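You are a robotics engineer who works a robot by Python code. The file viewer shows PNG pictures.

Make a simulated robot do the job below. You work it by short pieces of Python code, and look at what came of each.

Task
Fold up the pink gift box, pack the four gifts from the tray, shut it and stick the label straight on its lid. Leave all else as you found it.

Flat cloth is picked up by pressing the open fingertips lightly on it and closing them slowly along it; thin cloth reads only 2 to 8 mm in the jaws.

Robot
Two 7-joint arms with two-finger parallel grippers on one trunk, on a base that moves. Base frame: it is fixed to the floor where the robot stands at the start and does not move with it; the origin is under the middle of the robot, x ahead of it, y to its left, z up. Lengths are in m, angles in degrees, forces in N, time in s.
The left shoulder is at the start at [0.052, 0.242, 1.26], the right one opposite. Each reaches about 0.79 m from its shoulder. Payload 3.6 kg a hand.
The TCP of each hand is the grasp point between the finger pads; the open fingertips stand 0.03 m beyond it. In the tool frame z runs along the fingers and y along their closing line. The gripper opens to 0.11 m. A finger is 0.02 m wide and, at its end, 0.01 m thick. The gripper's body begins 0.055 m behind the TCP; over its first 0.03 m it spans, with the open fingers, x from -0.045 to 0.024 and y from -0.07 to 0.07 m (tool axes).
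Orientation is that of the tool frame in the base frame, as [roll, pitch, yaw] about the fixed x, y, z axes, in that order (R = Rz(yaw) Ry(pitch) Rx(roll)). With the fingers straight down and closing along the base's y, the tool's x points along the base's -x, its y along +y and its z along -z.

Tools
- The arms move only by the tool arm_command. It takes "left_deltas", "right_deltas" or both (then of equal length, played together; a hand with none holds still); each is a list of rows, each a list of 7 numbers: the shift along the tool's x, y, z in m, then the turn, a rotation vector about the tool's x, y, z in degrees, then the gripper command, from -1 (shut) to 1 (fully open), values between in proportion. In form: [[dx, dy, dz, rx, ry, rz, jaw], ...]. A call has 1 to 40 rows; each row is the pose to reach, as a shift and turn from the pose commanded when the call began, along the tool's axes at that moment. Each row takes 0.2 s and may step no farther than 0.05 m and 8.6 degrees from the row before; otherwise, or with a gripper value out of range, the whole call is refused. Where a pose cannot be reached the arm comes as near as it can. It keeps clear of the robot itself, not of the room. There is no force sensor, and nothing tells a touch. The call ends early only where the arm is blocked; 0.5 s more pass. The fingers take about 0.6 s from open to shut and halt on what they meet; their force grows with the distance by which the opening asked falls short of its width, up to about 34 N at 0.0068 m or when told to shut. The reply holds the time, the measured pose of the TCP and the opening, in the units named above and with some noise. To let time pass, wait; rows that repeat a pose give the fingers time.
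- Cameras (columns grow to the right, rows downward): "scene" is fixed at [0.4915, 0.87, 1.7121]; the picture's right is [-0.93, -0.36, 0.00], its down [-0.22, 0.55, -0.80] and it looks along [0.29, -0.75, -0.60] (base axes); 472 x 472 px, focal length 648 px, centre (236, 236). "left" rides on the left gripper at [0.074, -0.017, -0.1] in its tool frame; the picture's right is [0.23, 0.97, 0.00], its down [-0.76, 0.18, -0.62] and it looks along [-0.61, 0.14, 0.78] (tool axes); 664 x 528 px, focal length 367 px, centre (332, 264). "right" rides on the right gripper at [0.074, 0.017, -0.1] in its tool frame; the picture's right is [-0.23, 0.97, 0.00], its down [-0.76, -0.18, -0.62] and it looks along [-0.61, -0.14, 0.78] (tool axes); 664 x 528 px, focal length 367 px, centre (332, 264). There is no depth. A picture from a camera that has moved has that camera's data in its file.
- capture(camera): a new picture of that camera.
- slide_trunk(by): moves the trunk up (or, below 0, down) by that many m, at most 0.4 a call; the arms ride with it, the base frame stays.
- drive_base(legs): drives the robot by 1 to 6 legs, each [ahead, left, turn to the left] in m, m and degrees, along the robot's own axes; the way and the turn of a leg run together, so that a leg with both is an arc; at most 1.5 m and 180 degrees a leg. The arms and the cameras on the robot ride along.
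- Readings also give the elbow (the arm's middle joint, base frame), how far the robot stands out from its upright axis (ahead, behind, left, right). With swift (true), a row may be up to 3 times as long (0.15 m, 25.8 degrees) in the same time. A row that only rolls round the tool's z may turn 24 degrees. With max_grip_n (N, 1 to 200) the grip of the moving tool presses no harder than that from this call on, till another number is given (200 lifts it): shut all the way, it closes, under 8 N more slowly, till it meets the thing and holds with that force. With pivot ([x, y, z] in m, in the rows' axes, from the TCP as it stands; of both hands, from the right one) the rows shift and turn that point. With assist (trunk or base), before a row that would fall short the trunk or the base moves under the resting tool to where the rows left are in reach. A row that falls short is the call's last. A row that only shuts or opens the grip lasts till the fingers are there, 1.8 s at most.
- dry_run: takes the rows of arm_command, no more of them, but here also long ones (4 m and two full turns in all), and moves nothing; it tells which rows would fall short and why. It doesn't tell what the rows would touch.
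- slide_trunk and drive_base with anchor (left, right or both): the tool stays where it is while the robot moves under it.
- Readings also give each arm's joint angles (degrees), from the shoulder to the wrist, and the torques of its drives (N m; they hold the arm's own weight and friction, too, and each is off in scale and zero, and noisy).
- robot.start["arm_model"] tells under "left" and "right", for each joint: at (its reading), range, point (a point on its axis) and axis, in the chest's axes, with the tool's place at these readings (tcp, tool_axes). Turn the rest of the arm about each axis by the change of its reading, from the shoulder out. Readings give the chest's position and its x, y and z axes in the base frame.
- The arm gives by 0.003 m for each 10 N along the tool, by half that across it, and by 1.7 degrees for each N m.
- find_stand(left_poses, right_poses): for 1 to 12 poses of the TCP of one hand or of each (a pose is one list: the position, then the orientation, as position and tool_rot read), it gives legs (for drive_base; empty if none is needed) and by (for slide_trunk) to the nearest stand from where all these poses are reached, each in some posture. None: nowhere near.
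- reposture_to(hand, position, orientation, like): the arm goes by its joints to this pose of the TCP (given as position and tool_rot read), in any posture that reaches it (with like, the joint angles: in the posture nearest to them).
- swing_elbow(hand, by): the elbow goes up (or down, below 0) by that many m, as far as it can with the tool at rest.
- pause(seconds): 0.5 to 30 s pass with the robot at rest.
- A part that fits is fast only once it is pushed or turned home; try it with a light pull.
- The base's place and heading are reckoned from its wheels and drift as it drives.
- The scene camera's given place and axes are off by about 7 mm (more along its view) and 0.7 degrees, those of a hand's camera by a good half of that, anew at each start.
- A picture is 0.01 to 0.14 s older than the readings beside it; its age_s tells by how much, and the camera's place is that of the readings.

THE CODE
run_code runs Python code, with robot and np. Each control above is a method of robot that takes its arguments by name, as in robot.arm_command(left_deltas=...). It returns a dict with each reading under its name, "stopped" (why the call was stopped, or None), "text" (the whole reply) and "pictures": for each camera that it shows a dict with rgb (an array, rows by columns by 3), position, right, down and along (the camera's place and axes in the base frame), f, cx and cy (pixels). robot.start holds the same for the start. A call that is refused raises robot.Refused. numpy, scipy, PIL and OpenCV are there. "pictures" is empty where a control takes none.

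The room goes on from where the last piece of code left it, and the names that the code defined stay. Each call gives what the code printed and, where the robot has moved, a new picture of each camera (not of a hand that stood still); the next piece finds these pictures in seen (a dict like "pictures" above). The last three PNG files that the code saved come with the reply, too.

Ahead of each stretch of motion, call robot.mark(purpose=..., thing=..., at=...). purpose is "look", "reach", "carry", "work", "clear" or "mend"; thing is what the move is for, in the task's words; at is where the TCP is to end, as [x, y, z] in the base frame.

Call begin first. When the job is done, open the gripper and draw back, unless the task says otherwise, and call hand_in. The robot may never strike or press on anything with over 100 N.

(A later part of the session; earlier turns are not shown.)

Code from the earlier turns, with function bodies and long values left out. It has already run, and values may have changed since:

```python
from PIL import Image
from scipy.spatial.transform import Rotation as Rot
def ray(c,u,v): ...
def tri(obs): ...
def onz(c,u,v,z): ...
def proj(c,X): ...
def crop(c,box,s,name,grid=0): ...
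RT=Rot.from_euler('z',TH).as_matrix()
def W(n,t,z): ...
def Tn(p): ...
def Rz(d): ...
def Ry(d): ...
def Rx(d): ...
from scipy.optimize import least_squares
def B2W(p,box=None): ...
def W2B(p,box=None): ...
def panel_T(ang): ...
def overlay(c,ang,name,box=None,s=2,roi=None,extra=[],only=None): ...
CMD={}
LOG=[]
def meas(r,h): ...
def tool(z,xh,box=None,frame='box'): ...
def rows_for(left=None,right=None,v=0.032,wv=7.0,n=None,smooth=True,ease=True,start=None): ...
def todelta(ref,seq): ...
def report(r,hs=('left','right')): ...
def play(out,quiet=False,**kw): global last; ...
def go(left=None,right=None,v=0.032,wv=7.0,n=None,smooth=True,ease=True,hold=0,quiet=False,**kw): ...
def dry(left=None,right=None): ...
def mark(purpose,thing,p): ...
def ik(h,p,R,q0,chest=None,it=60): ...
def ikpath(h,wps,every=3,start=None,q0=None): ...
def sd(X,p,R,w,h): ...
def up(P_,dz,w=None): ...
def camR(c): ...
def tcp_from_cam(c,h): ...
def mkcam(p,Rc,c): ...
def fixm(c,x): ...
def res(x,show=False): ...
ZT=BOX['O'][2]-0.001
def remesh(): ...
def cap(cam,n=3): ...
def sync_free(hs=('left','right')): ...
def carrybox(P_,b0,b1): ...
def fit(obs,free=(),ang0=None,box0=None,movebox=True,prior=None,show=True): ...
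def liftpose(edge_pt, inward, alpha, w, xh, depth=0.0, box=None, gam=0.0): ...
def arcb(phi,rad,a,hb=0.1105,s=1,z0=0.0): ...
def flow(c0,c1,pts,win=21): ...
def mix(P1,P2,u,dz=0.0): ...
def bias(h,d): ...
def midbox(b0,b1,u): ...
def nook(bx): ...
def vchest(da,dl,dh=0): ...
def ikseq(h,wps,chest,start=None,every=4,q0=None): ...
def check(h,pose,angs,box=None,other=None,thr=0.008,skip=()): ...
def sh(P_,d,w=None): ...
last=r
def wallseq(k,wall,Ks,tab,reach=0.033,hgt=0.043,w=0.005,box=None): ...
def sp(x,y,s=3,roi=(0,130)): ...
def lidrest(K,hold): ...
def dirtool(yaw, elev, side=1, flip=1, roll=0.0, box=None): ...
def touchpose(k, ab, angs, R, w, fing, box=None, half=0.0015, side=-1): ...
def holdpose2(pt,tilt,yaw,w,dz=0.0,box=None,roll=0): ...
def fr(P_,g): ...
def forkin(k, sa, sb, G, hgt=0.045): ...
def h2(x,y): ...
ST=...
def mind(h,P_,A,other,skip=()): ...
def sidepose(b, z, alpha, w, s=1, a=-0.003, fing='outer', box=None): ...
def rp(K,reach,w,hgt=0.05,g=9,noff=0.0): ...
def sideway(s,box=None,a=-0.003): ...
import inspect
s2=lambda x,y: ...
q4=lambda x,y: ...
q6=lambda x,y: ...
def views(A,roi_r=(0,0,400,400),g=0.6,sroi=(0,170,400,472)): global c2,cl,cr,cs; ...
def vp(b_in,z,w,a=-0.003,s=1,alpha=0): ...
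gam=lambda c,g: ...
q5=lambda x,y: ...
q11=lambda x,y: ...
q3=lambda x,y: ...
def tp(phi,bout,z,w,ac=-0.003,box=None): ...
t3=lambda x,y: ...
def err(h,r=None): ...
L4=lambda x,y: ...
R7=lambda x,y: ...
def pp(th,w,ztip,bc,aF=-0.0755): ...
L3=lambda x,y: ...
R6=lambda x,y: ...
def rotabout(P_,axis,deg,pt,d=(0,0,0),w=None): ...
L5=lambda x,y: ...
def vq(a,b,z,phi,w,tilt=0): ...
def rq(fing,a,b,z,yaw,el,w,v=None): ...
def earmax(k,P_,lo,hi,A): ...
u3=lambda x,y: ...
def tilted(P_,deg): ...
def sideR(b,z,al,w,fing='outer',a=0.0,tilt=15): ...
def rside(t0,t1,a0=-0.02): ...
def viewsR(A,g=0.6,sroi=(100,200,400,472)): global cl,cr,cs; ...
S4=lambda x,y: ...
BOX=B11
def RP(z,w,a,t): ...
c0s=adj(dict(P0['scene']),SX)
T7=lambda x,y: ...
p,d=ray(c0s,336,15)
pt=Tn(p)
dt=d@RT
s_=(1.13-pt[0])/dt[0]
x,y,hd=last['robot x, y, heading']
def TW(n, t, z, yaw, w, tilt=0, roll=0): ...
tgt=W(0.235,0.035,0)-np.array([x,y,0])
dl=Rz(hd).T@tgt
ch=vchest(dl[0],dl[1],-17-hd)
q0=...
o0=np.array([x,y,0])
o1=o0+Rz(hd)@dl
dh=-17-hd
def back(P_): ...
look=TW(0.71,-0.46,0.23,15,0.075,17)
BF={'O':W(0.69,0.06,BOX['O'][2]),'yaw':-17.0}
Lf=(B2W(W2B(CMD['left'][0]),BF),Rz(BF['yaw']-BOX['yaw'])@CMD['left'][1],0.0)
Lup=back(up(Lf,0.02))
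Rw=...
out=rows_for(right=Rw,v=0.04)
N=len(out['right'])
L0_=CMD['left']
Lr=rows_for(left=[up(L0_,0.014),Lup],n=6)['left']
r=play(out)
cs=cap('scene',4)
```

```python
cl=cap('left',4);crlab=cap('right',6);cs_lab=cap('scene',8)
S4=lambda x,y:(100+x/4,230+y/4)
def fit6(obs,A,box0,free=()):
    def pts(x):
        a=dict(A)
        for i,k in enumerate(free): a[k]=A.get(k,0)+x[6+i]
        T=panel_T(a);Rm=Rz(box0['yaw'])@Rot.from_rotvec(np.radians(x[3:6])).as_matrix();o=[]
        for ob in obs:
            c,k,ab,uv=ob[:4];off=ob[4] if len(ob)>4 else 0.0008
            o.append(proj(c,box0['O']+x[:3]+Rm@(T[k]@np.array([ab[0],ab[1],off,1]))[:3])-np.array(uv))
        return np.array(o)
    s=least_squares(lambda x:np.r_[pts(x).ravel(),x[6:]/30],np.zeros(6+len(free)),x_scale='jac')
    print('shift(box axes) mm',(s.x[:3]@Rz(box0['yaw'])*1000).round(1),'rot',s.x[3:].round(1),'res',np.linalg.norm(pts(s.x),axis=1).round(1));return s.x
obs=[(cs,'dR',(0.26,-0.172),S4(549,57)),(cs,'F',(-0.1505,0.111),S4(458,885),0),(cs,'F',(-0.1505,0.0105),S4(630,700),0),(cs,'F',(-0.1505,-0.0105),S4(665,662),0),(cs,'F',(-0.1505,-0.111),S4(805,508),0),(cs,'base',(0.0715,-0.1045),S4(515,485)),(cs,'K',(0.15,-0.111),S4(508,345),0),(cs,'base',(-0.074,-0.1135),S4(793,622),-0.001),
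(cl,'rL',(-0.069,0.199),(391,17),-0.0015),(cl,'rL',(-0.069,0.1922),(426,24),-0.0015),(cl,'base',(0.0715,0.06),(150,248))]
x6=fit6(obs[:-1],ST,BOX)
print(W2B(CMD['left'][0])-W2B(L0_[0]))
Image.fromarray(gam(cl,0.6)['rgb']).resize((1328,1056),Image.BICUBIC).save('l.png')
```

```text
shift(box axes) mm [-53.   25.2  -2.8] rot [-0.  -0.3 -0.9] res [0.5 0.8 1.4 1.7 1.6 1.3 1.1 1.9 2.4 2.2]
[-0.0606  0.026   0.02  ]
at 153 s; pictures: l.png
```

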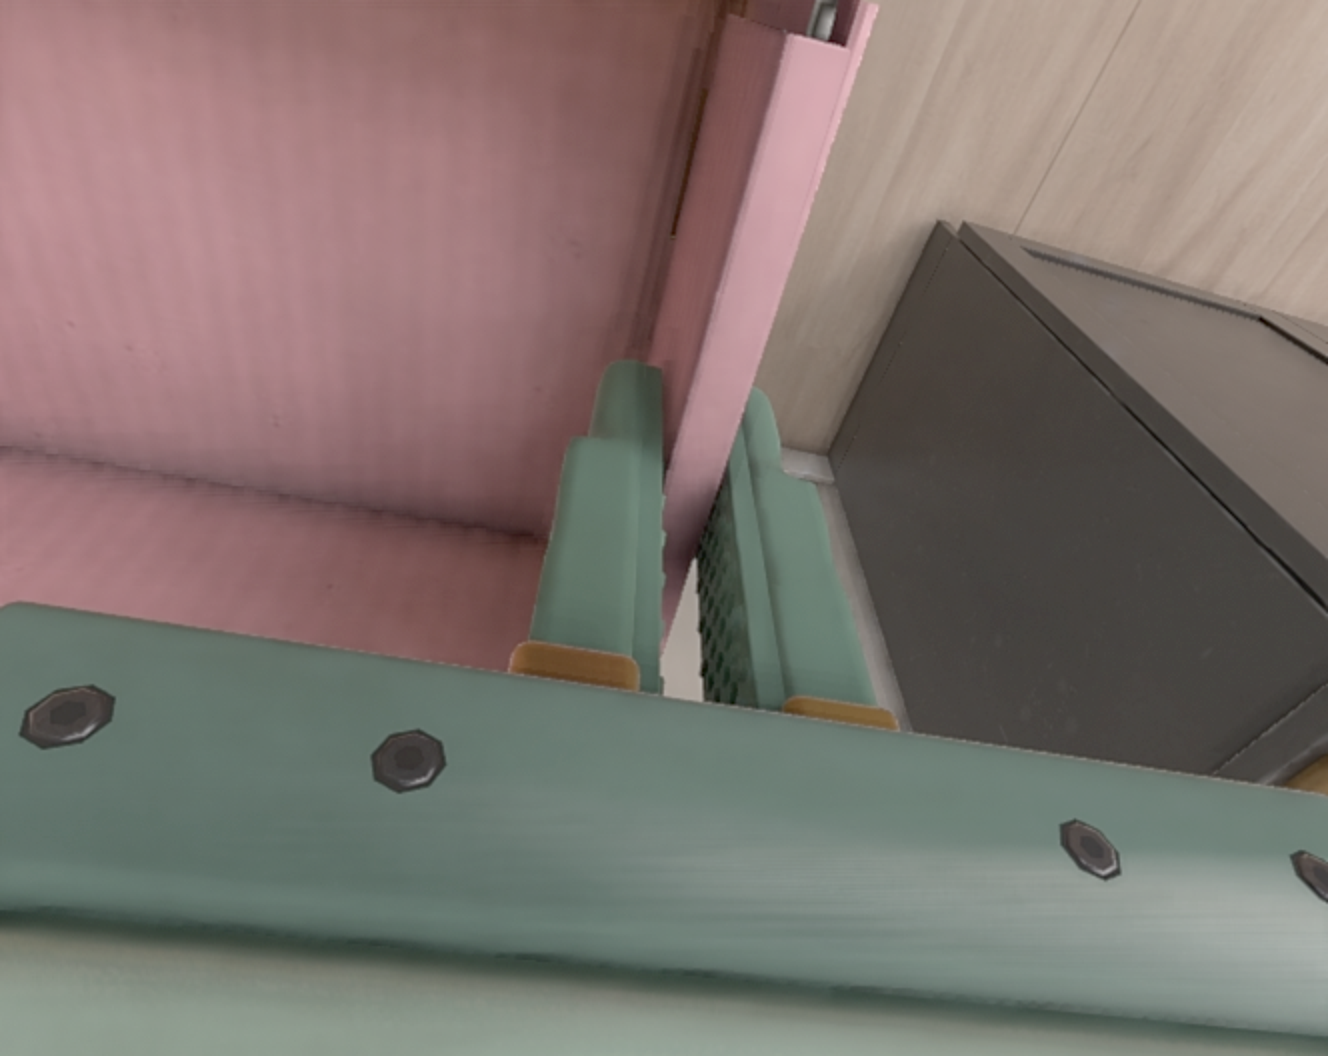

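```python
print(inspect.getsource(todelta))
print(np.array(todelta(L0_,out['left'])).round(4)[-8:])
print([ (l['time_s'],l['left_opening']) for l in LOG[-16:]])
print(last['text'])
import re
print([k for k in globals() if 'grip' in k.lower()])
```

```text
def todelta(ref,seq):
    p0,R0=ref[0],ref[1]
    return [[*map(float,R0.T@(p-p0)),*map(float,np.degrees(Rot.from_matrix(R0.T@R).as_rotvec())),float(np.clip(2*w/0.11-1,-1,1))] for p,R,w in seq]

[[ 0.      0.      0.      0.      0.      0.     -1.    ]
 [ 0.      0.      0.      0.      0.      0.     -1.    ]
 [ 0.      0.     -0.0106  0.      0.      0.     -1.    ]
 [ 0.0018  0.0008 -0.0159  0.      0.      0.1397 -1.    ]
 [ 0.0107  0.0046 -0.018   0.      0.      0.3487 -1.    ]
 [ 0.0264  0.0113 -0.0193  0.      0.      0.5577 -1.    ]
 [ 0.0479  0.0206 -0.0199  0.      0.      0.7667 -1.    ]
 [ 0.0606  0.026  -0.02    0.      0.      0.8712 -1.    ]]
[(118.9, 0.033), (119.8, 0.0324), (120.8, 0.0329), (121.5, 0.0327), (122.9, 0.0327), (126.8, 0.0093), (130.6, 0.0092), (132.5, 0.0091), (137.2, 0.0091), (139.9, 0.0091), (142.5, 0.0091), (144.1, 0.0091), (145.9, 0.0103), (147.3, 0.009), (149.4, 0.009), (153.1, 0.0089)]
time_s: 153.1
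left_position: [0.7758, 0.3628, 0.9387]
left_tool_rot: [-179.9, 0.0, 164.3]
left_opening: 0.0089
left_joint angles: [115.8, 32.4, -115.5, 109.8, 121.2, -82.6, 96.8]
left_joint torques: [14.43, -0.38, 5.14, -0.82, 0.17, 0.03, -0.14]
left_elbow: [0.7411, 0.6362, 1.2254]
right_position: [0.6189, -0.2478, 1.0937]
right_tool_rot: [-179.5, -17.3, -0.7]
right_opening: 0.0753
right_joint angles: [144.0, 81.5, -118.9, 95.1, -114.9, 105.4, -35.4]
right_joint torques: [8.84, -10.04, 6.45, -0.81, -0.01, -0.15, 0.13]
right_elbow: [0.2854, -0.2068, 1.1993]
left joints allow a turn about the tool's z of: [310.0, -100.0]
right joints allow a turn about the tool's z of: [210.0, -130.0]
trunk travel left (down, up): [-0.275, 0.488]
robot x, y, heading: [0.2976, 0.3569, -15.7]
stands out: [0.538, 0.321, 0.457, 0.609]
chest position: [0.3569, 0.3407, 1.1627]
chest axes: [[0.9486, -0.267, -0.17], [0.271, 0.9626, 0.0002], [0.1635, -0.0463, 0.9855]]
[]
at 153 s; pictures: none, as the robot has not moved
```

```python
k=up(CMD['left'],0.015)
mark('carry','pink gift box',k[0])
out={'left':[CMD['left']]+rows_for(left=[k],n=3)['left']}
r=play(out,max_grip_n=200)
cl=cap('left',2)
Image.fromarray(gam(cl,0.6)['rgb']).save('l.png')
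```

```text
t 154.2 rows 4
left box [-0.0581  0.1343  0.0913] err(box) [-1.1 -2.3 -0.9] rot 0.4 w 0.0085 q [117.6, 32.1, -115.1, 109.7, 124.2, -84.3, 96.8] tq [15.64, -0.73, 6.7, -1.97, 0.04, 0.19, -0.17]
right box [-0.0519 -0.4939  0.2318] err(box) [-1.8  0.2  2.8] rot 0.3 w 0.0753 q [144.0, 81.5, -118.9, 95.2, -115.0, 105.4, -35.2] tq [8.94, -10.13, 6.47, -1.15, 0.04, -0.2, 0.11]
at 154 s; pictures: scene, left, l.png
```

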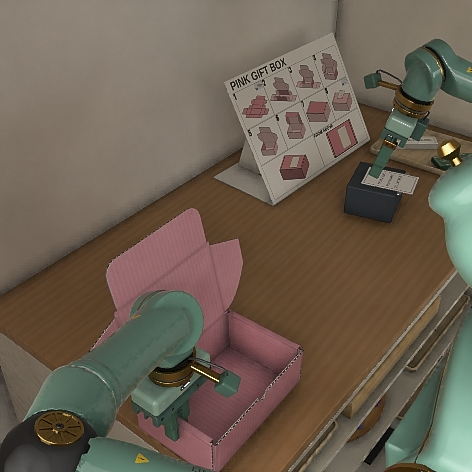

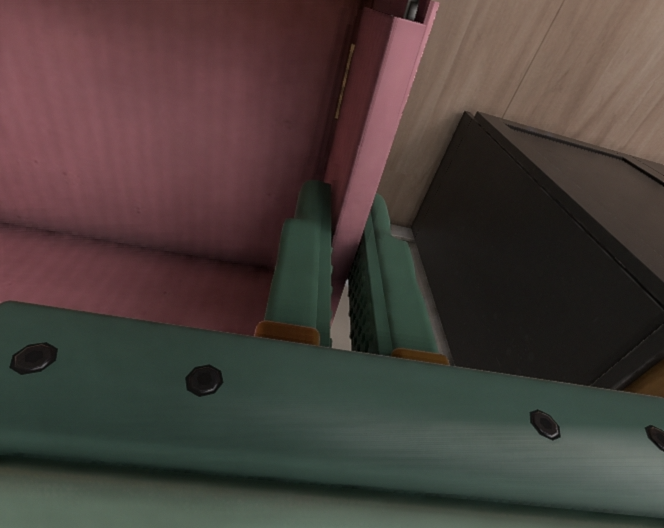

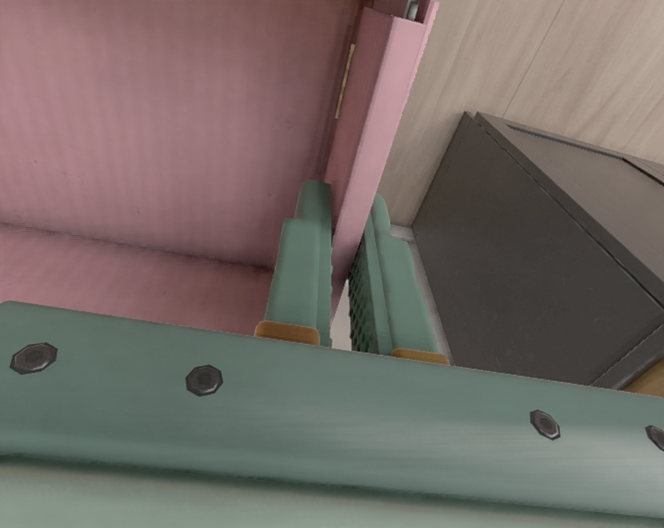

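```python
def ride(r_old,r_new,hs=('left','right')):
    x0,y0,h0=r_old['robot x, y, heading'];x1,y1,h1=r_new['robot x, y, heading']
    for h in hs:
        p,R,w=CMD[h];CMD[h]=(np.array([x1,y1,0])+Rz(h1-h0)@(p-np.array([x0,y0,0])),Rz(h1-h0)@R,w)
def drive(legs,**kw):
    global last
    old=last;r=robot.drive_base(legs=legs,**kw);last=r;LOG.append(r)
    print('stopped',r['stopped'],r['robot x, y, heading'],Tn(np.array([*r['robot x, y, heading'][:2],0])))
    if 'anchor' not in kw: ride(old,r)
    return r
mark('carry','pink gift box',Lf[0]+np.array([0,0,0.02]))
r=drive([[float(dl[0]),float(dl[1]),float(dh)]]);report(r)
if not r['stopped']:
    r=go(left=[up(CMD['left'],-0.0145)],n=3)
cs=cap('scene',6);cr=cap('right',6)
Image.fromarray(cr['rgb']).resize((1328,1056),Image.BICUBIC).save('r.png')
```

```text
stopped None [0.2295, -0.0363, -16.9] [0.2301 0.0324 0.    ]
left box [-0.0205 -0.2711  0.0922] err(box) [-0.8 -0.5  0. ] rot 0.1 w 0.0085 q [117.6, 32.4, -115.1, 109.9, 124.0, -84.1, 96.8] tq [15.25, -0.07, 6.82, -1.6, -0.03, 0.36, -0.24]
right box [-0.0277 -0.9017  0.2304] err(box) [-1.8 -0.4  1.4] rot 0.2 w 0.0753 q [144.0, 81.5, -118.9, 95.2, -115.0, 105.4, -35.2] tq [9.31, -10.23, 6.5, -1.0, -0.04, -0.2, 0.14]
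t 157.9 rows 3
left box [-0.0209 -0.2731  0.0784] err(box) [-1.3 -2.5  0.7] rot 0.2 w 0.0085 q [115.8, 32.2, -115.4, 109.7, 121.7, -82.8, 96.7] tq [15.95, -0.98, 6.3, -1.86, 0.1, 0.0, -0.09]
right box [-0.0278 -0.9019  0.2301] err(box) [-1.9 -0.6  1.1] rot 0.2 w 0.0753 q [144.0, 81.5, -118.9, 95.2, -115.0, 105.4, -35.2] tq [9.07, -9.95, 6.56, -1.13, 0.08, -0.22, 0.11]
at 158 s; pictures: scene, right, left, r.png
```

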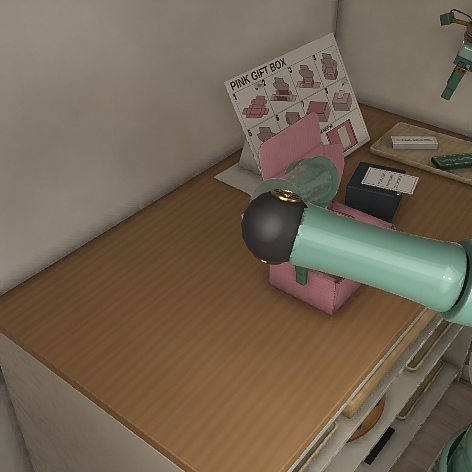

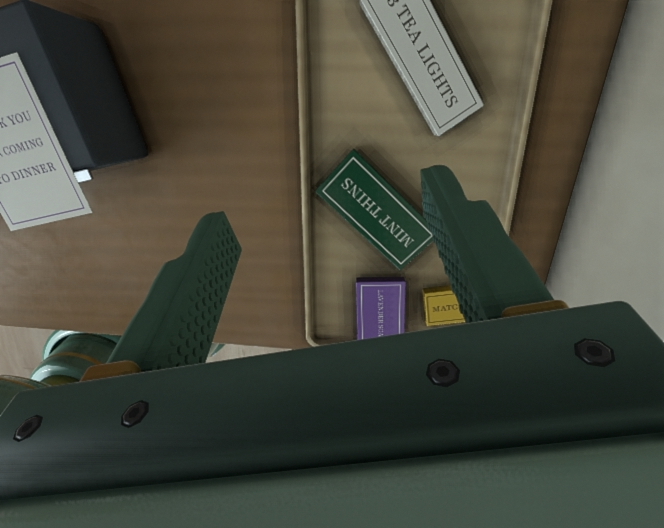

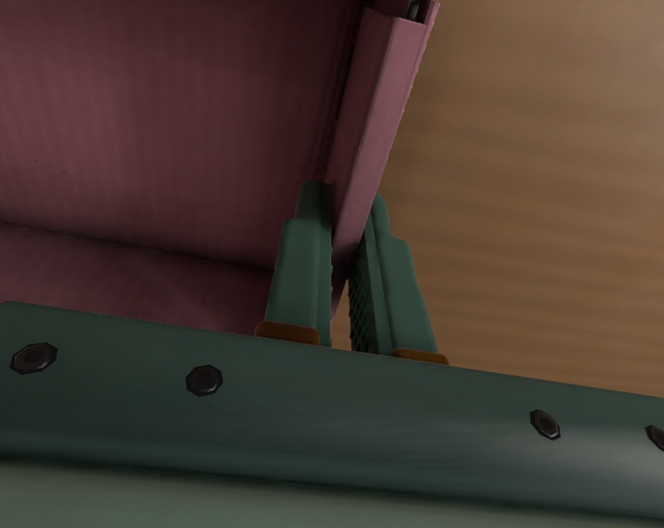

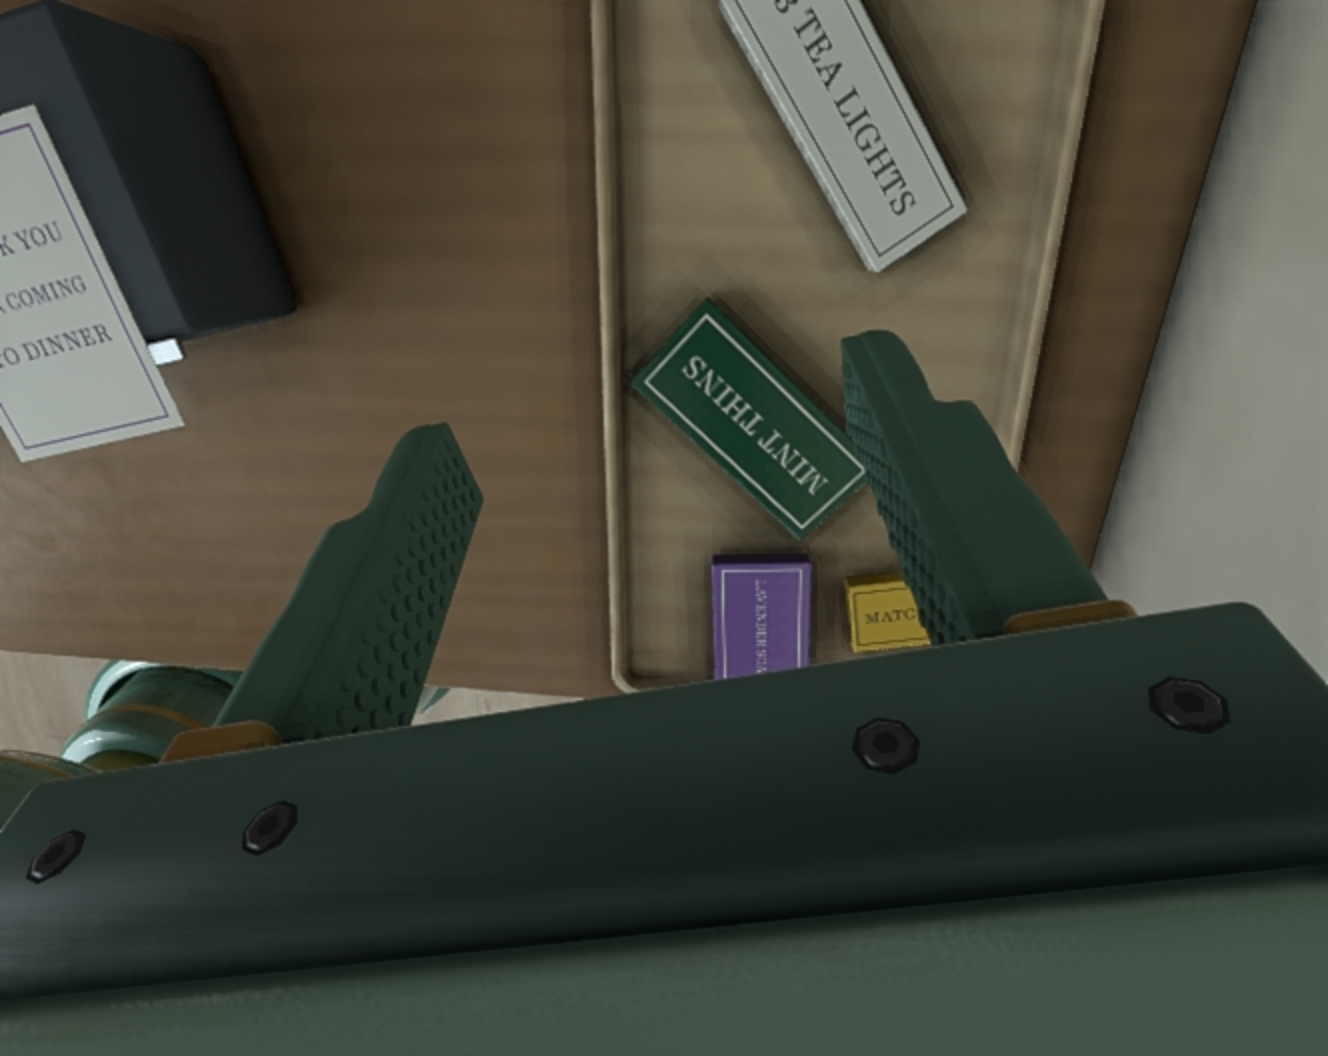

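```python
cs=cap('scene',12);cr=cap('right',10);crT=cr;csT=cs
crop(gam(cs,0.75),(360,115,472,195),12,'s.png',10)
crop(gam(cr,0.75),(290,0,510,280),4,'r.png',20)
crop(gam(cr,0.7),(295,260,485,355),8,'r2.png',10)
```

```text
at 158 s; pictures: s.png, r.png, r2.png
```

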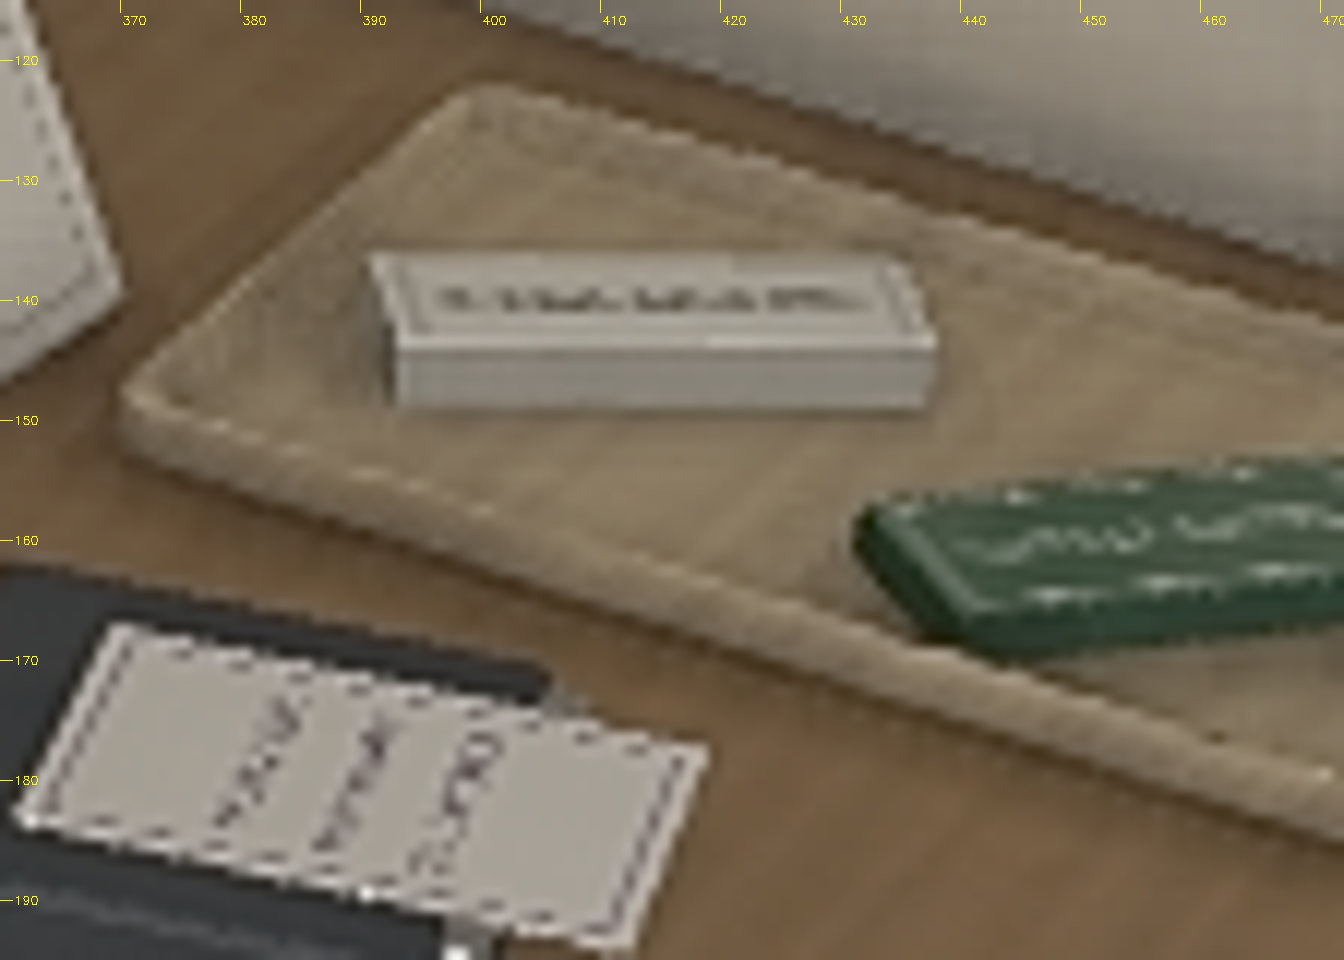

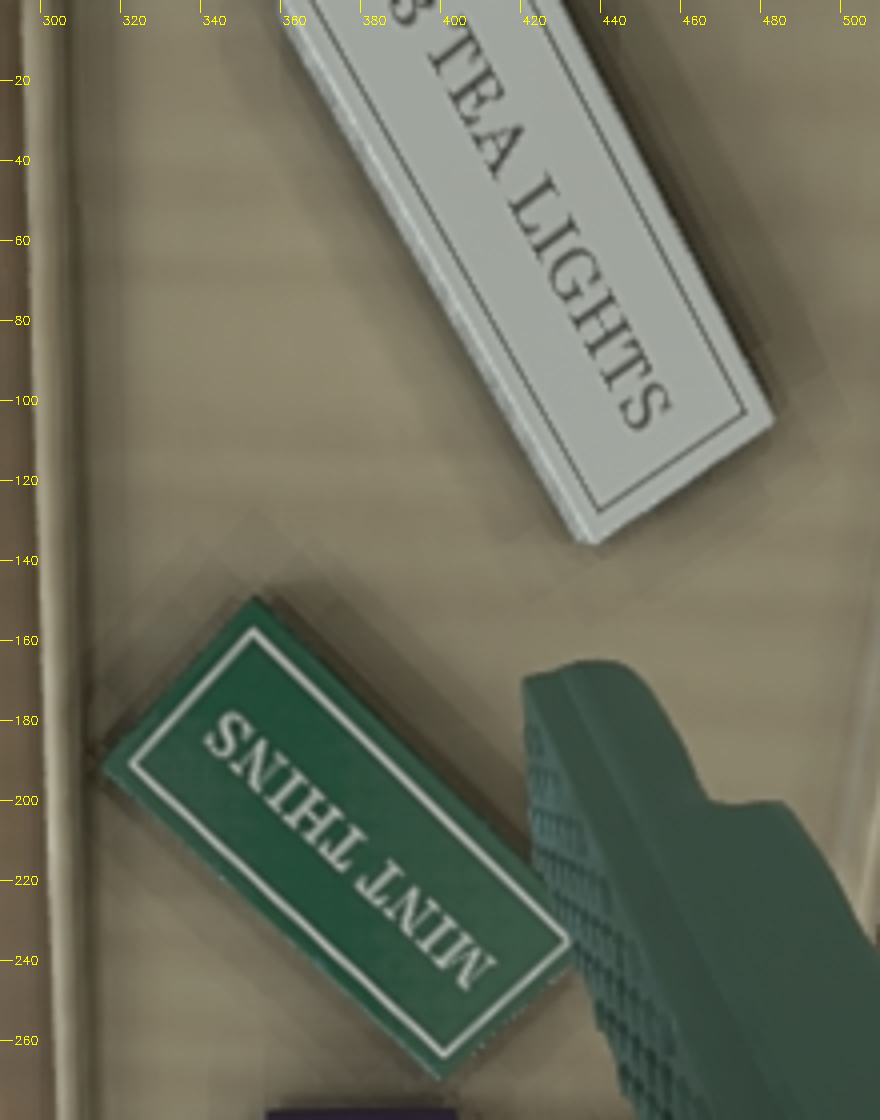

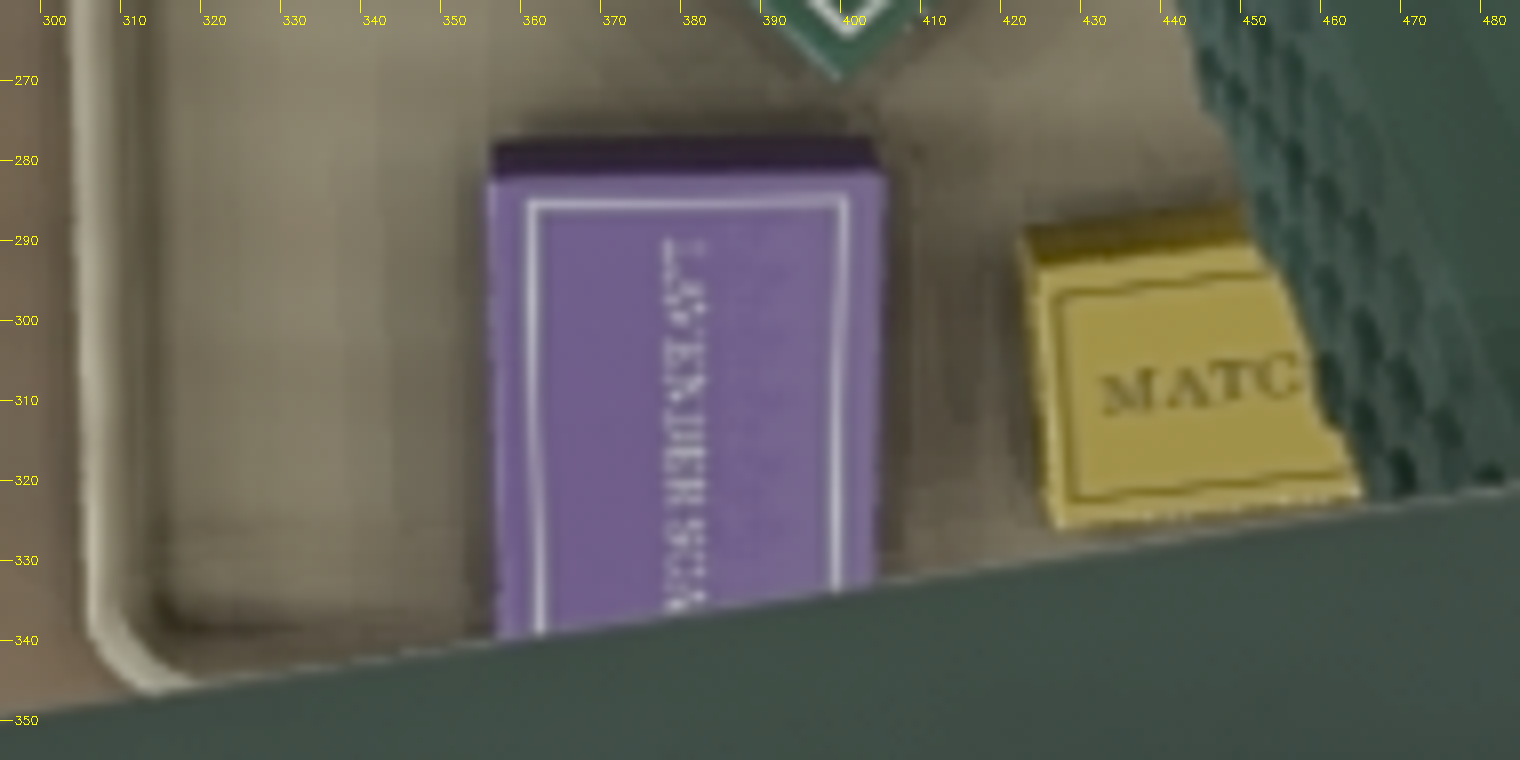

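```python
S12=lambda x,y:(360+x/12,115+y/12);R4=lambda x,y:(290+x/4,y/4);R8=lambda x,y:(295+x/8,260+y/8)
def TT(obs,nm):
    x,e=tri(obs);t=Tn(x);print(nm,t[:2].round(4),'h %.4f'%(t[2]-ZT),e);return x
TT([(cs,*S12(938,347)),(cr,*R4(597,545))],'white top fl');TT([(cs,*S12(908,255)),(cr,*R4(775,422))],'white top fr')
TT([(cs,*S12(857,508)),(cr,*R4(255,597))],'green top br');TT([(cs,*S12(960,625)),(cr,*R4(103,768))],'green top bl')
TT([(cs,*S12(710,747)),(cr,*h2(184,426))],'label fr');TT([(cs,*S12(632,955)),(cr,*h2(21,461))],'label fl');TT([(cs,*S12(113,620)),(cr,*h2(36,105))],'label br')
for nm,uv in [('fr',(641,202)),('fl',(528,218.5)),('bl',(527,43)),('br',(660,14))]:
    m={'fr':S12(710,747),'fl':S12(632,955),'bl':S12(12,822),'br':S12(113,620)}[nm];TT([(cs,*m),(crlab,*uv)],'label2 '+nm)
TT([(crlab,641,202),(cr,*h2(184,426))],'label hand-hand fr');TT([(crlab,528,218.5),(cr,*h2(21,461))],'label hand-hand fl');TT([(crlab,660,14),(cr,*h2(36,105))],'label hand-hand br')
print(Tn(cr['position']))
for nm,uv,z in [('soap top bl',R8(488,180),0.024),('soap top br',R8(886,173),0.024),('soap l',R8(497,640),0.024),('soap r',R8(875,583),0.024),('soap bot bl',R8(490,143),0.004),('soap bot br',R8(873,138),0.004),
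 ('match top bl',R8(1030,268),0.02),('match top fl',R8(1058,530),0.02),('match top b',R8(1256,245),0.02),('match top f',R8(1362,497),0.02),('match bot bl',R8(1020,229),0.004),
 ('green bl',R4(103,768),0.018),('green br',R4(255,597),0.018),('green fl',R4(440,1080),0.018),('tray l1',R4(35,100),0.016),('tray l2',R8(90,600),0.016),('tray f',R8(200,688),0.016),('tray r1',h2(1097,5),0.016),('tray r2',h2(1020,465),0.016),('table edge r1',h2(1255,5),0),('table edge r2',h2(1090,570),0),('table front',h2(550,695),0)]:
    print(nm,Tn(onz(cr,*uv,ZT+z))[:2].round(4))
```

```text
white top fl [ 0.7343 -0.5375] h 0.0225 [0.0014, 0.0014]
white top fr [ 0.7573 -0.5682] h 0.0249 [0.0027, 0.0027]
green top br [ 0.7204 -0.4685] h 0.0182 [0.0014, 0.0014]
green top bl [ 0.6823 -0.4369] h 0.0178 [0.0012, 0.0012]
label fr [ 0.6671 -0.2669] h 0.0762 [0.0013, 0.0013]
label fl [ 0.6471 -0.1931] h 0.0753 [0.0018, 0.0018]
label br [ 0.7775 -0.2381] h 0.0770 [0.0002, 0.0002]
label2 fr [ 0.6659 -0.2645] h 0.0769 [0.0013, 0.0013]
label2 fl [ 0.6469 -0.1935] h 0.0741 [0.0016, 0.0016]
label2 bl [ 0.757  -0.1626] h 0.0760 [0.0006, 0.0006]
label2 br [ 0.7745 -0.2312] h 0.0812 [0.0004, 0.0004]
label hand-hand fr [ 0.667 -0.265] h 0.0743 [0.0006, 0.0006]
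label hand-hand fl [ 0.6485 -0.1919] h 0.0748 [0.0001, 0.0001]
label hand-hand br [ 0.7774 -0.2356] h 0.0740 [0.0007, 0.0007]
[ 0.7473 -0.472   1.2052]
soap top bl [ 0.6002 -0.4782]
soap top br [ 0.6048 -0.525 ]
soap l [ 0.5358 -0.4837]
soap r [ 0.5485 -0.5303]
soap bot bl [ 0.5962 -0.4785]
soap bot br [ 0.6005 -0.5262]
match top bl [ 0.5917 -0.5443]
match top fl [ 0.5557 -0.5527]
match top b [ 0.5969 -0.5705]
match top f [ 0.5636 -0.5889]
match bot bl [ 0.5894 -0.5459]
green bl [ 0.6835 -0.4365]
green br [ 0.7217 -0.468 ]
green fl [ 0.6138 -0.5192]
tray l1 [ 0.811  -0.4196]
tray l2 [ 0.5318 -0.4302]
tray f [ 0.5194 -0.4452]
tray r1 [ 0.8302 -0.6023]
tray r2 [ 0.6567 -0.6132]
table edge r1 [ 0.8358 -0.6662]
table edge r2 [ 0.6008 -0.6654]
table front [ 0.5015 -0.3929]
at 158 s; pictures: none, as the robot has not moved
```

```python
pL,RL,_=meas(last,'left')
BOX={'O':np.array([*(pL+Rz(-17)@np.array([0.003,-0.1095,0]))[:2],BOX['O'][2]]),'yaw':-17.0}
print(Tn(BOX['O']))
def lidR(s,A,tilt,roll=0):
    T=panel_T(A)['lid'];u=T[:3,0];m=T[:3,2]
    return tool(np.array([0,-s,0])*np.cos(np.radians(tilt))+m*np.sin(np.radians(tilt)),u)@Rz(roll)
def flapP(s,th,lid,tilt,w,d=0.052,sl=0.098):
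    k='dL' if s>0 else 'dR';A=dict(ST,lid=lid,**{k:th})
    return touchpose(k,(0.15+sl,s*(0.103+d)),A,lidR(s,A,tilt),w,s)
print(panel_T(ST)['lid'][:3,:3].round(2))
LWAIT=sh(flapP(1,0,ST['lid'],-8,0.02),(0.008,0.045,0))
c=CMD['left']
Lw=[(c[0],c[1],0.03),up(c,0.045,0.035),mix(sh(up(c,0.09,0.03),(0,0.05,0)),LWAIT,0.3),LWAIT]
def GP(n,t,h,yaw,w,tilt=13):
    P_=TW(n,t,h,yaw,w,tilt);return (P_[0]-P_[1]@np.array([0,0,0.03]),P_[1],w)
WH=(0.7925,-0.5165,38.0)
Rw=[GP(WH[0]-0.008,WH[1]+0.002,0.075,WH[2],0.07),GP(*WH[:2],0.011,WH[2],0.07)+(0.02,)]
for k in rows_for(left=Lw)['left']: print(W2B(k[0]).round(3),check('left',k,ST,thr=0.012,skip=('eKL','eFL')))
q=ikpath('left',Lw);q=ikpath('right',Rw);dry(left=Lw,right=Rw)
```

```text
[0.6902 0.0567 0.8619]
[[ 0.24  0.   -0.97]
 [ 0.    1.    0.  ]
 [ 0.97  0.    0.24]]
[-0.002  0.112  0.078] tip+/oL 7, tip-/oL 9, fin+/oL 7, fin-/oL 9, tip+/rL 10, tip-/rL 7, fin+/rL 7, fin-/rL 2, tip-/iL 2, fin-/iL 2
[-0.002  0.112  0.089] tip-/rL 10, fin-/rL 11, tip-/iL 10, fin-/iL 11
[-0.002  0.112  0.124] 
[0.    0.117 0.137] 
[0.005 0.129 0.148] 
[0.013 0.145 0.156] 
[0.021 0.162 0.163] 
[0.03  0.175 0.167] 
[0.037 0.182 0.168] 
[0.045 0.187 0.168] 
[0.052 0.192 0.168] 
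[0.059 0.196 0.168] 
[0.066 0.2   0.168] tip-/dL 12
[0.073 0.204 0.168] tip-/dL 6
[0.079 0.208 0.168] tip-/dL 4
[0.086 0.211 0.168] tip-/dL 2
[0.092 0.214 0.168] tip-/dL 8
[0.099 0.217 0.168] 
[0.105 0.22  0.168] 
[0.11  0.222 0.168] 
[0.116 0.224 0.168] 
[0.122 0.226 0.168] 
[0.124 0.227 0.168] 
0 [ 116.   33. -115.  110.  122.  -83.   97.] e0.000 elbow [0.58 0.42 1.22] wrist [0.69 0.17 1.13]
3 [ 121.   36. -111.  107.  136.  -90.   96.] e0.000 elbow [0.56 0.43 1.25] wrist [0.7  0.19 1.19]
6 [ 119.   43. -109.   96.  153.  -96.   93.] e0.000 elbow [0.54 0.47 1.23] wrist [0.75 0.27 1.2 ]
9 [ 107.   47.  -97.   83.  164. -106.  100.] e0.001 elbow [0.54 0.48 1.18] wrist [0.79 0.34 1.18]
12 [  80.   43.  -56.   72.  164. -125.  125.] e0.006 elbow [0.54 0.47 1.09] wrist [0.82 0.39 1.15]
15 [  68.   36.  -32.   65.  164. -133.  142.] e0.003 elbow [0.54 0.45 1.04] wrist [0.82 0.43 1.11]
18 [  62.   36.  -25.   62.  162. -121.  145.] e0.000 elbow [0.53 0.45 1.02] wrist [0.81 0.46 1.08]
21 [  54.   36.  -18.   66.  157. -104.  149.] e0.000 elbow [0.51 0.45 0.99] wrist [0.79 0.47 1.04]
22 [  52.   35.  -16.   67.  156. -101.  150.] e0.000 elbow [0.5  0.45 0.99] wrist [0.79 0.47 1.04]
0 [ 140.   79. -119.   91. -113.  102.  -38.] e0.000 elbow [ 0.38 -0.51  1.2 ] wrist [ 0.66 -0.49  1.26]
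3 [ 124.   70. -119.   70.  -99.   89.  -59.] e0.000 elbow [ 0.44 -0.49  1.2 ] wrist [ 0.72 -0.53  1.19]
6 [ 111.   64. -116.   58.  -91.   83.  -73.] e0.000 elbow [ 0.47 -0.48  1.18] wrist [ 0.75 -0.55  1.13]
9 [ 103.   62. -113.   54.  -88.   78.  -74.] e0.000 elbow [ 0.48 -0.47  1.16] wrist [ 0.75 -0.55  1.09]
every row is in reach
at 158 s; pictures: scene
```

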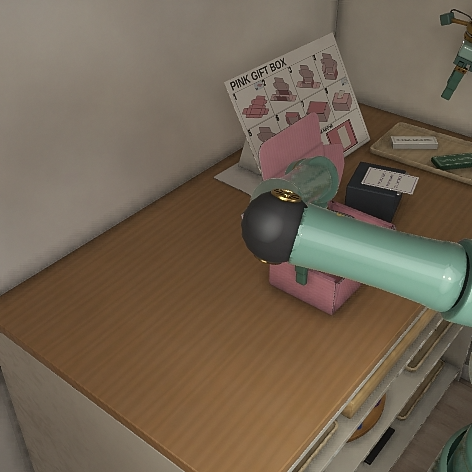

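```python
def sweep(s,lid): return [flapP(s,0,lid,-8,0.024),flapP(s,30,lid,0,0.036),flapP(s,60,lid,8,0.055),flapP(s,93,lid,18,0.057)]
def closing(s,l0,l1): return [flapP(s,93,l,18,0.054) for l in np.linspace(l0,l1,5)[1:]]
Lw=[(c[0],c[1],0.03),up(c,0.045,0.035),mix(sh(up(c,0.09,0.03),(-0.01,0.075,0)),LWAIT,0.3),mix(sh(up(c,0.09,0.03),(0,0.17,0)),LWAIT,0.7),LWAIT]
print([check('left',k,ST,thr=0.015,skip=('eKL','eFL')) for k in rows_for(left=Lw)['left'][3:]])
q=ikpath('left',Lw+sweep(1,-12)+closing(1,-12,47),every=4)
dry(left=Lw+sweep(1,-12)+closing(1,-12,47))
Rbox=GP(0.69,0.03,0.13,0,0.05)
q0=ik('right',Rbox[0],Rbox[1],[120,12,-123,107,-110,68,74])[0]
RWAIT=sh(flapP(-1,0,ST['lid'],-8,0.02),(0.008,-0.045,0))
q=ikpath('right',[sh(Rbox,(0,-0.15,0.04)),RWAIT]+sweep(-1,-12)+closing(-1,-12,47),every=4,start={'right':Rbox},q0=q0)
```

```text
['', '', '', '', '', '', '', '', '', '', '', '', '', '', '', '', '', '', '', '']
0 [ 116.   33. -115.  110.  122.  -83.   97.] e0.000 elbow [0.58 0.42 1.22] wrist [0.69 0.17 1.13]
4 [ 121.   40. -110.  104.  142.  -92.   95.] e0.000 elbow [0.55 0.45 1.24] wrist [0.72 0.22 1.2 ]
8 [ 115.   49. -107.   87.  164. -102.   94.] e0.000 elbow [0.53 0.49 1.21] wrist [0.78 0.34 1.19]
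12 [  75.   44.  -46.   70.  164. -135.  132.] e0.021 elbow [0.54 0.47 1.08] wrist [0.81 0.43 1.15]
16 [  63.   34.  -18.   60.  164. -142.  154.] e0.012 elbow [0.54 0.44 1.02] wrist [0.82 0.48 1.09]
20 [  54.   31.   -9.   63.  154. -116.  155.] e0.000 elbow [0.52 0.43 0.99] wrist [0.8  0.48 1.05]
24 [  51.   27.  -13.   70.  158. -112.  158.] e0.000 elbow [0.52 0.41 0.97] wrist [0.8  0.42 1.03]
28 [  52.   16.   -6.   71.  164. -134.  163.] e0.000 elbow [0.53 0.35 0.95] wrist [0.81 0.36 1.04]
32 [  43.   17.   -4.   89.  157. -133.  142.] e0.000 elbow [0.5  0.37 0.92] wrist [0.76 0.36 1.05]
35 [  37.   17.   -0.   97.  152. -133.  127.] e0.000 elbow [0.47 0.36 0.91] wrist [0.73 0.36 1.04]
left hand would fall short: row 4, 5 (row 4: joint 5 at its end (1 is at the shoulder); short by 0.043 m and 32.0 degrees; another posture of the arm reaches the last pose; with assist the robot looks for a place from which the rows are in reach)
0 [ 132.   13. -114.  108. -100.   78.   66.] e0.000 elbow [ 0.58 -0.26  1.31] wrist [0.64 0.01 1.21]
4 [ 139.   36. -119.  120. -101.   82.   52.] e0.000 elbow [ 0.53 -0.37  1.32] wrist [ 0.64 -0.12  1.24]
8 [ 132.   57. -115.  125. -107.   64.   38.] e0.000 elbow [ 0.48 -0.46  1.25] wrist [ 0.63 -0.21  1.22]
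12 [ 114.   68. -107.  116.  -81.   38.   -2.] e0.000 elbow [ 0.45 -0.49  1.19] wrist [ 0.67 -0.3   1.16]
16 [ 84.  62. -82.  94. -38.  47. -72.] e0.000 elbow [ 0.48 -0.47  1.12] wrist [ 0.74 -0.35  1.08]
20 [ 75.  49. -74.  79. -30.  64. -99.] e0.000 elbow [ 0.52 -0.43  1.07] wrist [ 0.78 -0.32  1.04]
24 [  79.   34.  -77.   64.  -39.   95. -113.] e0.000 elbow [ 0.57 -0.36  1.07] wrist [ 0.83 -0.25  1.02]
28 [  76.   43.  -73.   83.  -45.   82. -128.] e0.000 elbow [ 0.54 -0.4   1.07] wrist [ 0.78 -0.25  1.05]
32 [  70.   50.  -69.   98.  -52.   70. -143.] e0.000 elbow [ 0.51 -0.43  1.06] wrist [ 0.73 -0.25  1.04]
33 [  68.   50.  -69.   99.  -53.   68. -146.] e0.000 elbow [ 0.5  -0.43  1.05] wrist [ 0.73 -0.25  1.04]
at 158 s; pictures: scene
```

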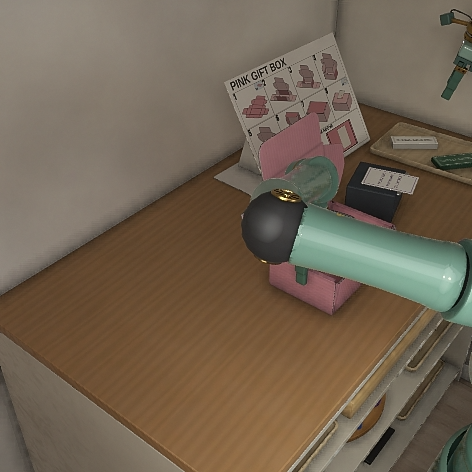

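```python
def lidR(s,A,tilt,el=0,flip=1):
    T=panel_T(A)['lid'];u=T[:3,0];m=T[:3,2];e=np.radians(el)
    z0=np.array([0,-s,0])*np.cos(e)-u*np.sin(e);x=np.array([0,-s,0])*np.sin(e)+u*np.cos(e)
    return tool(z0*np.cos(np.radians(tilt))+m*np.sin(np.radians(tilt)),flip*x)
def flapP(s,th,lid,tilt,w,el=0,flip=1,d=0.052,sl=0.098):
    k='dL' if s>0 else 'dR';A=dict(ST,lid=lid,**{k:th})
    return touchpose(k,(0.15+sl,s*(0.103+d)),A,lidR(s,A,tilt,el,flip),w,s*flip)
for el,flip in[(35,1),(45,1),(45,-1)]:
    sw=[flapP(1,0,-12,-8,0.024,el,flip),flapP(1,30,-12,-4,0.036,el,flip),flapP(1,60,-12,2,0.055,el,flip),flapP(1,93,-12,10,0.057,el,flip)]
    cl_=[flapP(1,93,l,10,0.054,el,flip) for l in np.linspace(-12,47,5)[1:]]
    LW_=sh(sw[0],(0.008,0.04,0))
    print(el,flip);q=ikpath('left',[up(c,0.045,0.035),mix(sh(up(c,0.11,0.03),(-0.01,0.09,0)),LW_,0.4),LW_]+sw+cl_,every=4)
    dry(left=[up(c,0.045,0.035),mix(sh(up(c,0.11,0.03),(-0.01,0.09,0)),LW_,0.4),LW_]+sw+cl_)
```

```text
35 1
0 [ 118.   33. -114.  110.  125.  -85.   97.] e0.000 elbow [0.58 0.42 1.23] wrist [0.69 0.17 1.15]
4 [ 124.   42. -112.  102.  146.  -94.  100.] e0.000 elbow [0.54 0.46 1.25] wrist [0.73 0.24 1.21]
8 [ 120.   47. -110.   85.  162. -101.  106.] e0.000 elbow [0.53 0.48 1.23] wrist [0.78 0.34 1.22]
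12 [ 101.   46.  -85.   69.  164. -110.  127.] e0.000 elbow [0.55 0.48 1.17] wrist [0.82 0.39 1.19]
16 [  93.   47.  -76.   65.  163. -100.  141.] e0.000 elbow [0.54 0.48 1.14] wrist [0.83 0.43 1.16]
20 [  87.   43.  -69.   72.  164. -101.  155.] e0.000 elbow [0.55 0.47 1.11] wrist [0.82 0.37 1.15]
24 [ 73.  47. -51.  95. 146. -92. 150.] e0.000 elbow [0.52 0.49 1.07] wrist [0.75 0.34 1.16]
28 [ 55.  58. -41. 120. 120. -68. 131.] e0.000 elbow [0.45 0.53 1.05] wrist [0.65 0.34 1.13]
30 [ 45.  61. -37. 126. 110. -58. 123.] e0.000 elbow [0.42 0.54 1.04] wrist [0.62 0.34 1.1 ]
every row is in reach
45 1
0 [ 118.   33. -114.  110.  125.  -85.   97.] e0.000 elbow [0.58 0.42 1.23] wrist [0.69 0.17 1.15]
4 [ 125.   41. -113.  102.  146.  -94.  101.] e0.000 elbow [0.54 0.46 1.25] wrist [0.73 0.24 1.22]
8 [ 122.   46. -112.   85.  160. -101.  109.] e0.000 elbow [0.53 0.48 1.24] wrist [0.78 0.33 1.22]
12 [ 109.   44.  -98.   69.  164. -105.  127.] e0.000 elbow [0.55 0.47 1.2 ] wrist [0.82 0.38 1.21]
16 [103.  46. -90.  66. 162. -95. 144.] e0.000 elbow [0.55 0.48 1.17] wrist [0.83 0.4  1.18]
20 [  89.   34.  -66.   67.  164. -117.  168.] e0.001 elbow [0.58 0.43 1.12] wrist [0.84 0.32 1.17]
24 [ 78.  51. -57. 104. 135. -89. 155.] e0.000 elbow [0.52 0.5  1.09] wrist [0.72 0.32 1.18]
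28 [ 60.  63. -50. 130. 101. -62. 143.] e0.000 elbow [0.45 0.54 1.07] wrist [0.61 0.32 1.13]
29 [ 57.  64. -50. 132.  95. -58. 142.] e0.000 elbow [0.44 0.55 1.07] wrist [0.6  0.32 1.12]
every row is in reach
45 -1
0 [ 118.   33. -114.  110.  125.  -85.   97.] e0.000 elbow [0.58 0.42 1.23] wrist [0.69 0.17 1.15]
4 [ 120.   50. -103.  111.  130.  -91.   68.] e0.000 elbow [0.52 0.49 1.23] wrist [0.69 0.26 1.22]
8 [109.  57. -91.  98. 135. -88.  24.] e0.000 elbow [0.5  0.52 1.19] wrist [0.74 0.35 1.22]
12 [ 98.  50. -80.  77. 148. -94. -14.] e0.000 elbow [0.53 0.5  1.16] wrist [0.8  0.39 1.2 ]
16 [  93.   44.  -74.   74.  156. -100.  -22.] e0.000 elbow [0.55 0.47 1.14] wrist [0.82 0.36 1.18]
20 [  83.   43.  -60.   88.  149. -102.  -18.] e0.000 elbow [0.55 0.47 1.1 ] wrist [0.78 0.32 1.18]
24 [ 67.  56. -49. 119. 119. -79. -30.] e0.000 elbow [0.48 0.52 1.07] wrist [0.66 0.32 1.16]
27 [ 53.  62. -44. 132.  96. -62. -38.] e0.000 elbow [0.43 0.54 1.05] wrist [0.6  0.32 1.12]
every row is in reach
at 158 s; pictures: scene
```

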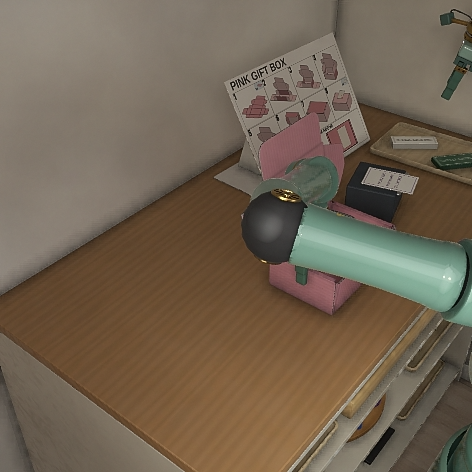

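```python
def lidR(s,A,gam_,el=45,flip=1):
    T=panel_T(A)['lid'];u=T[:3,0];e=np.radians(el)
    z0=np.array([0,-s,0])*np.cos(e)-u*np.sin(e);x=np.array([0,-s,0])*np.sin(e)+u*np.cos(e)
    Q=Rot.from_rotvec(u*np.radians(-s*gam_)).as_matrix()
    return tool(Q@z0,flip*(Q@x))
print((Rz(BOX['yaw']).T@lidR(1,dict(ST,lid=0),15,45,-1)).round(2))
LWAIT=sh(flapP(1,0,-12,-10,0.024,45,-1),(0.008,0.04,0))
Lw=[(c[0],c[1],0.03),up(c,0.045,0.035),mix(sh(up(c,0.10,0.03),(-0.02,0.10,0)),LWAIT,0.4),mix(sh(up(c,0.10,0.03),(0,0.16,0)),LWAIT,0.75),LWAIT]
oL=rows_for(left=Lw,v=0.036,wv=8.0)['left'];oL=[(c[0],c[1],0.03)]+oL
print(len(oL),[check('left',k,ST,thr=0.015,skip=('eKL','eFL')) for k in oL[4:]])
dry(left=Lw)
```

```text
[[ 0.16  0.97 -0.2 ]
 [ 0.68 -0.26 -0.68]
 [-0.71 -0.03 -0.7 ]]
15 ['', '', '', '', '', '', '', '', '', '', '']
every row is in reach
at 158 s; pictures: scene
```

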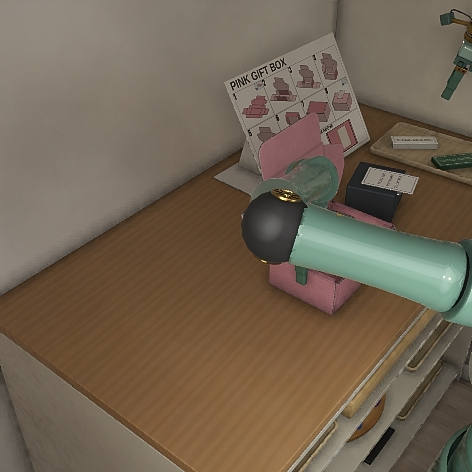

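```python
oR=rows_for(right=Rw,n=len(oL))['right']
mark('reach','gift: tea lights',Rw[-1][0])
r=play({'left':oL,'right':oR})
cs=cap('scene',8);cr=cap('right',4);cl=cap('left',3)
def rect(n,t,yaw,L,Wd,h):
    return [W(n,t,ZT+h)+RT@Rz(yaw)@np.array([x*L/2,y*Wd/2,0]) for x,y in[(1,1),(1,-1),(-1,-1),(-1,1)]]
_=overlay(gam(cr,0.8),None,'r.png',BOX,2,extra=[rect(*WH,0.118,0.039,0.023)])
_=overlay(cs,ST,'s.png',BOX,5,(220,90,420,330))
```

```text
t 161.4 rows 15
left box [0.1304 0.2127 0.1839] err(box) [-1.  -2.7 -0.8] rot 0.3 w 0.0251 q [97.4, 45.2, -81.1, 66.0, 158.8, -99.6, -24.0] tq [18.45, -0.45, 6.27, 0.15, 0.68, 0.53, -0.15]
right box [ 0.0955 -0.578   0.0414] err(box) [-1.5 -0.7  2.1] rot 0.3 w 0.0702 q [104.8, 61.5, -116.4, 53.8, -85.7, 77.4, -73.8] tq [14.36, -1.49, 4.82, -2.06, 0.13, -0.08, 0.14]
at 161 s; pictures: scene, right, left, r.png, s.png
```

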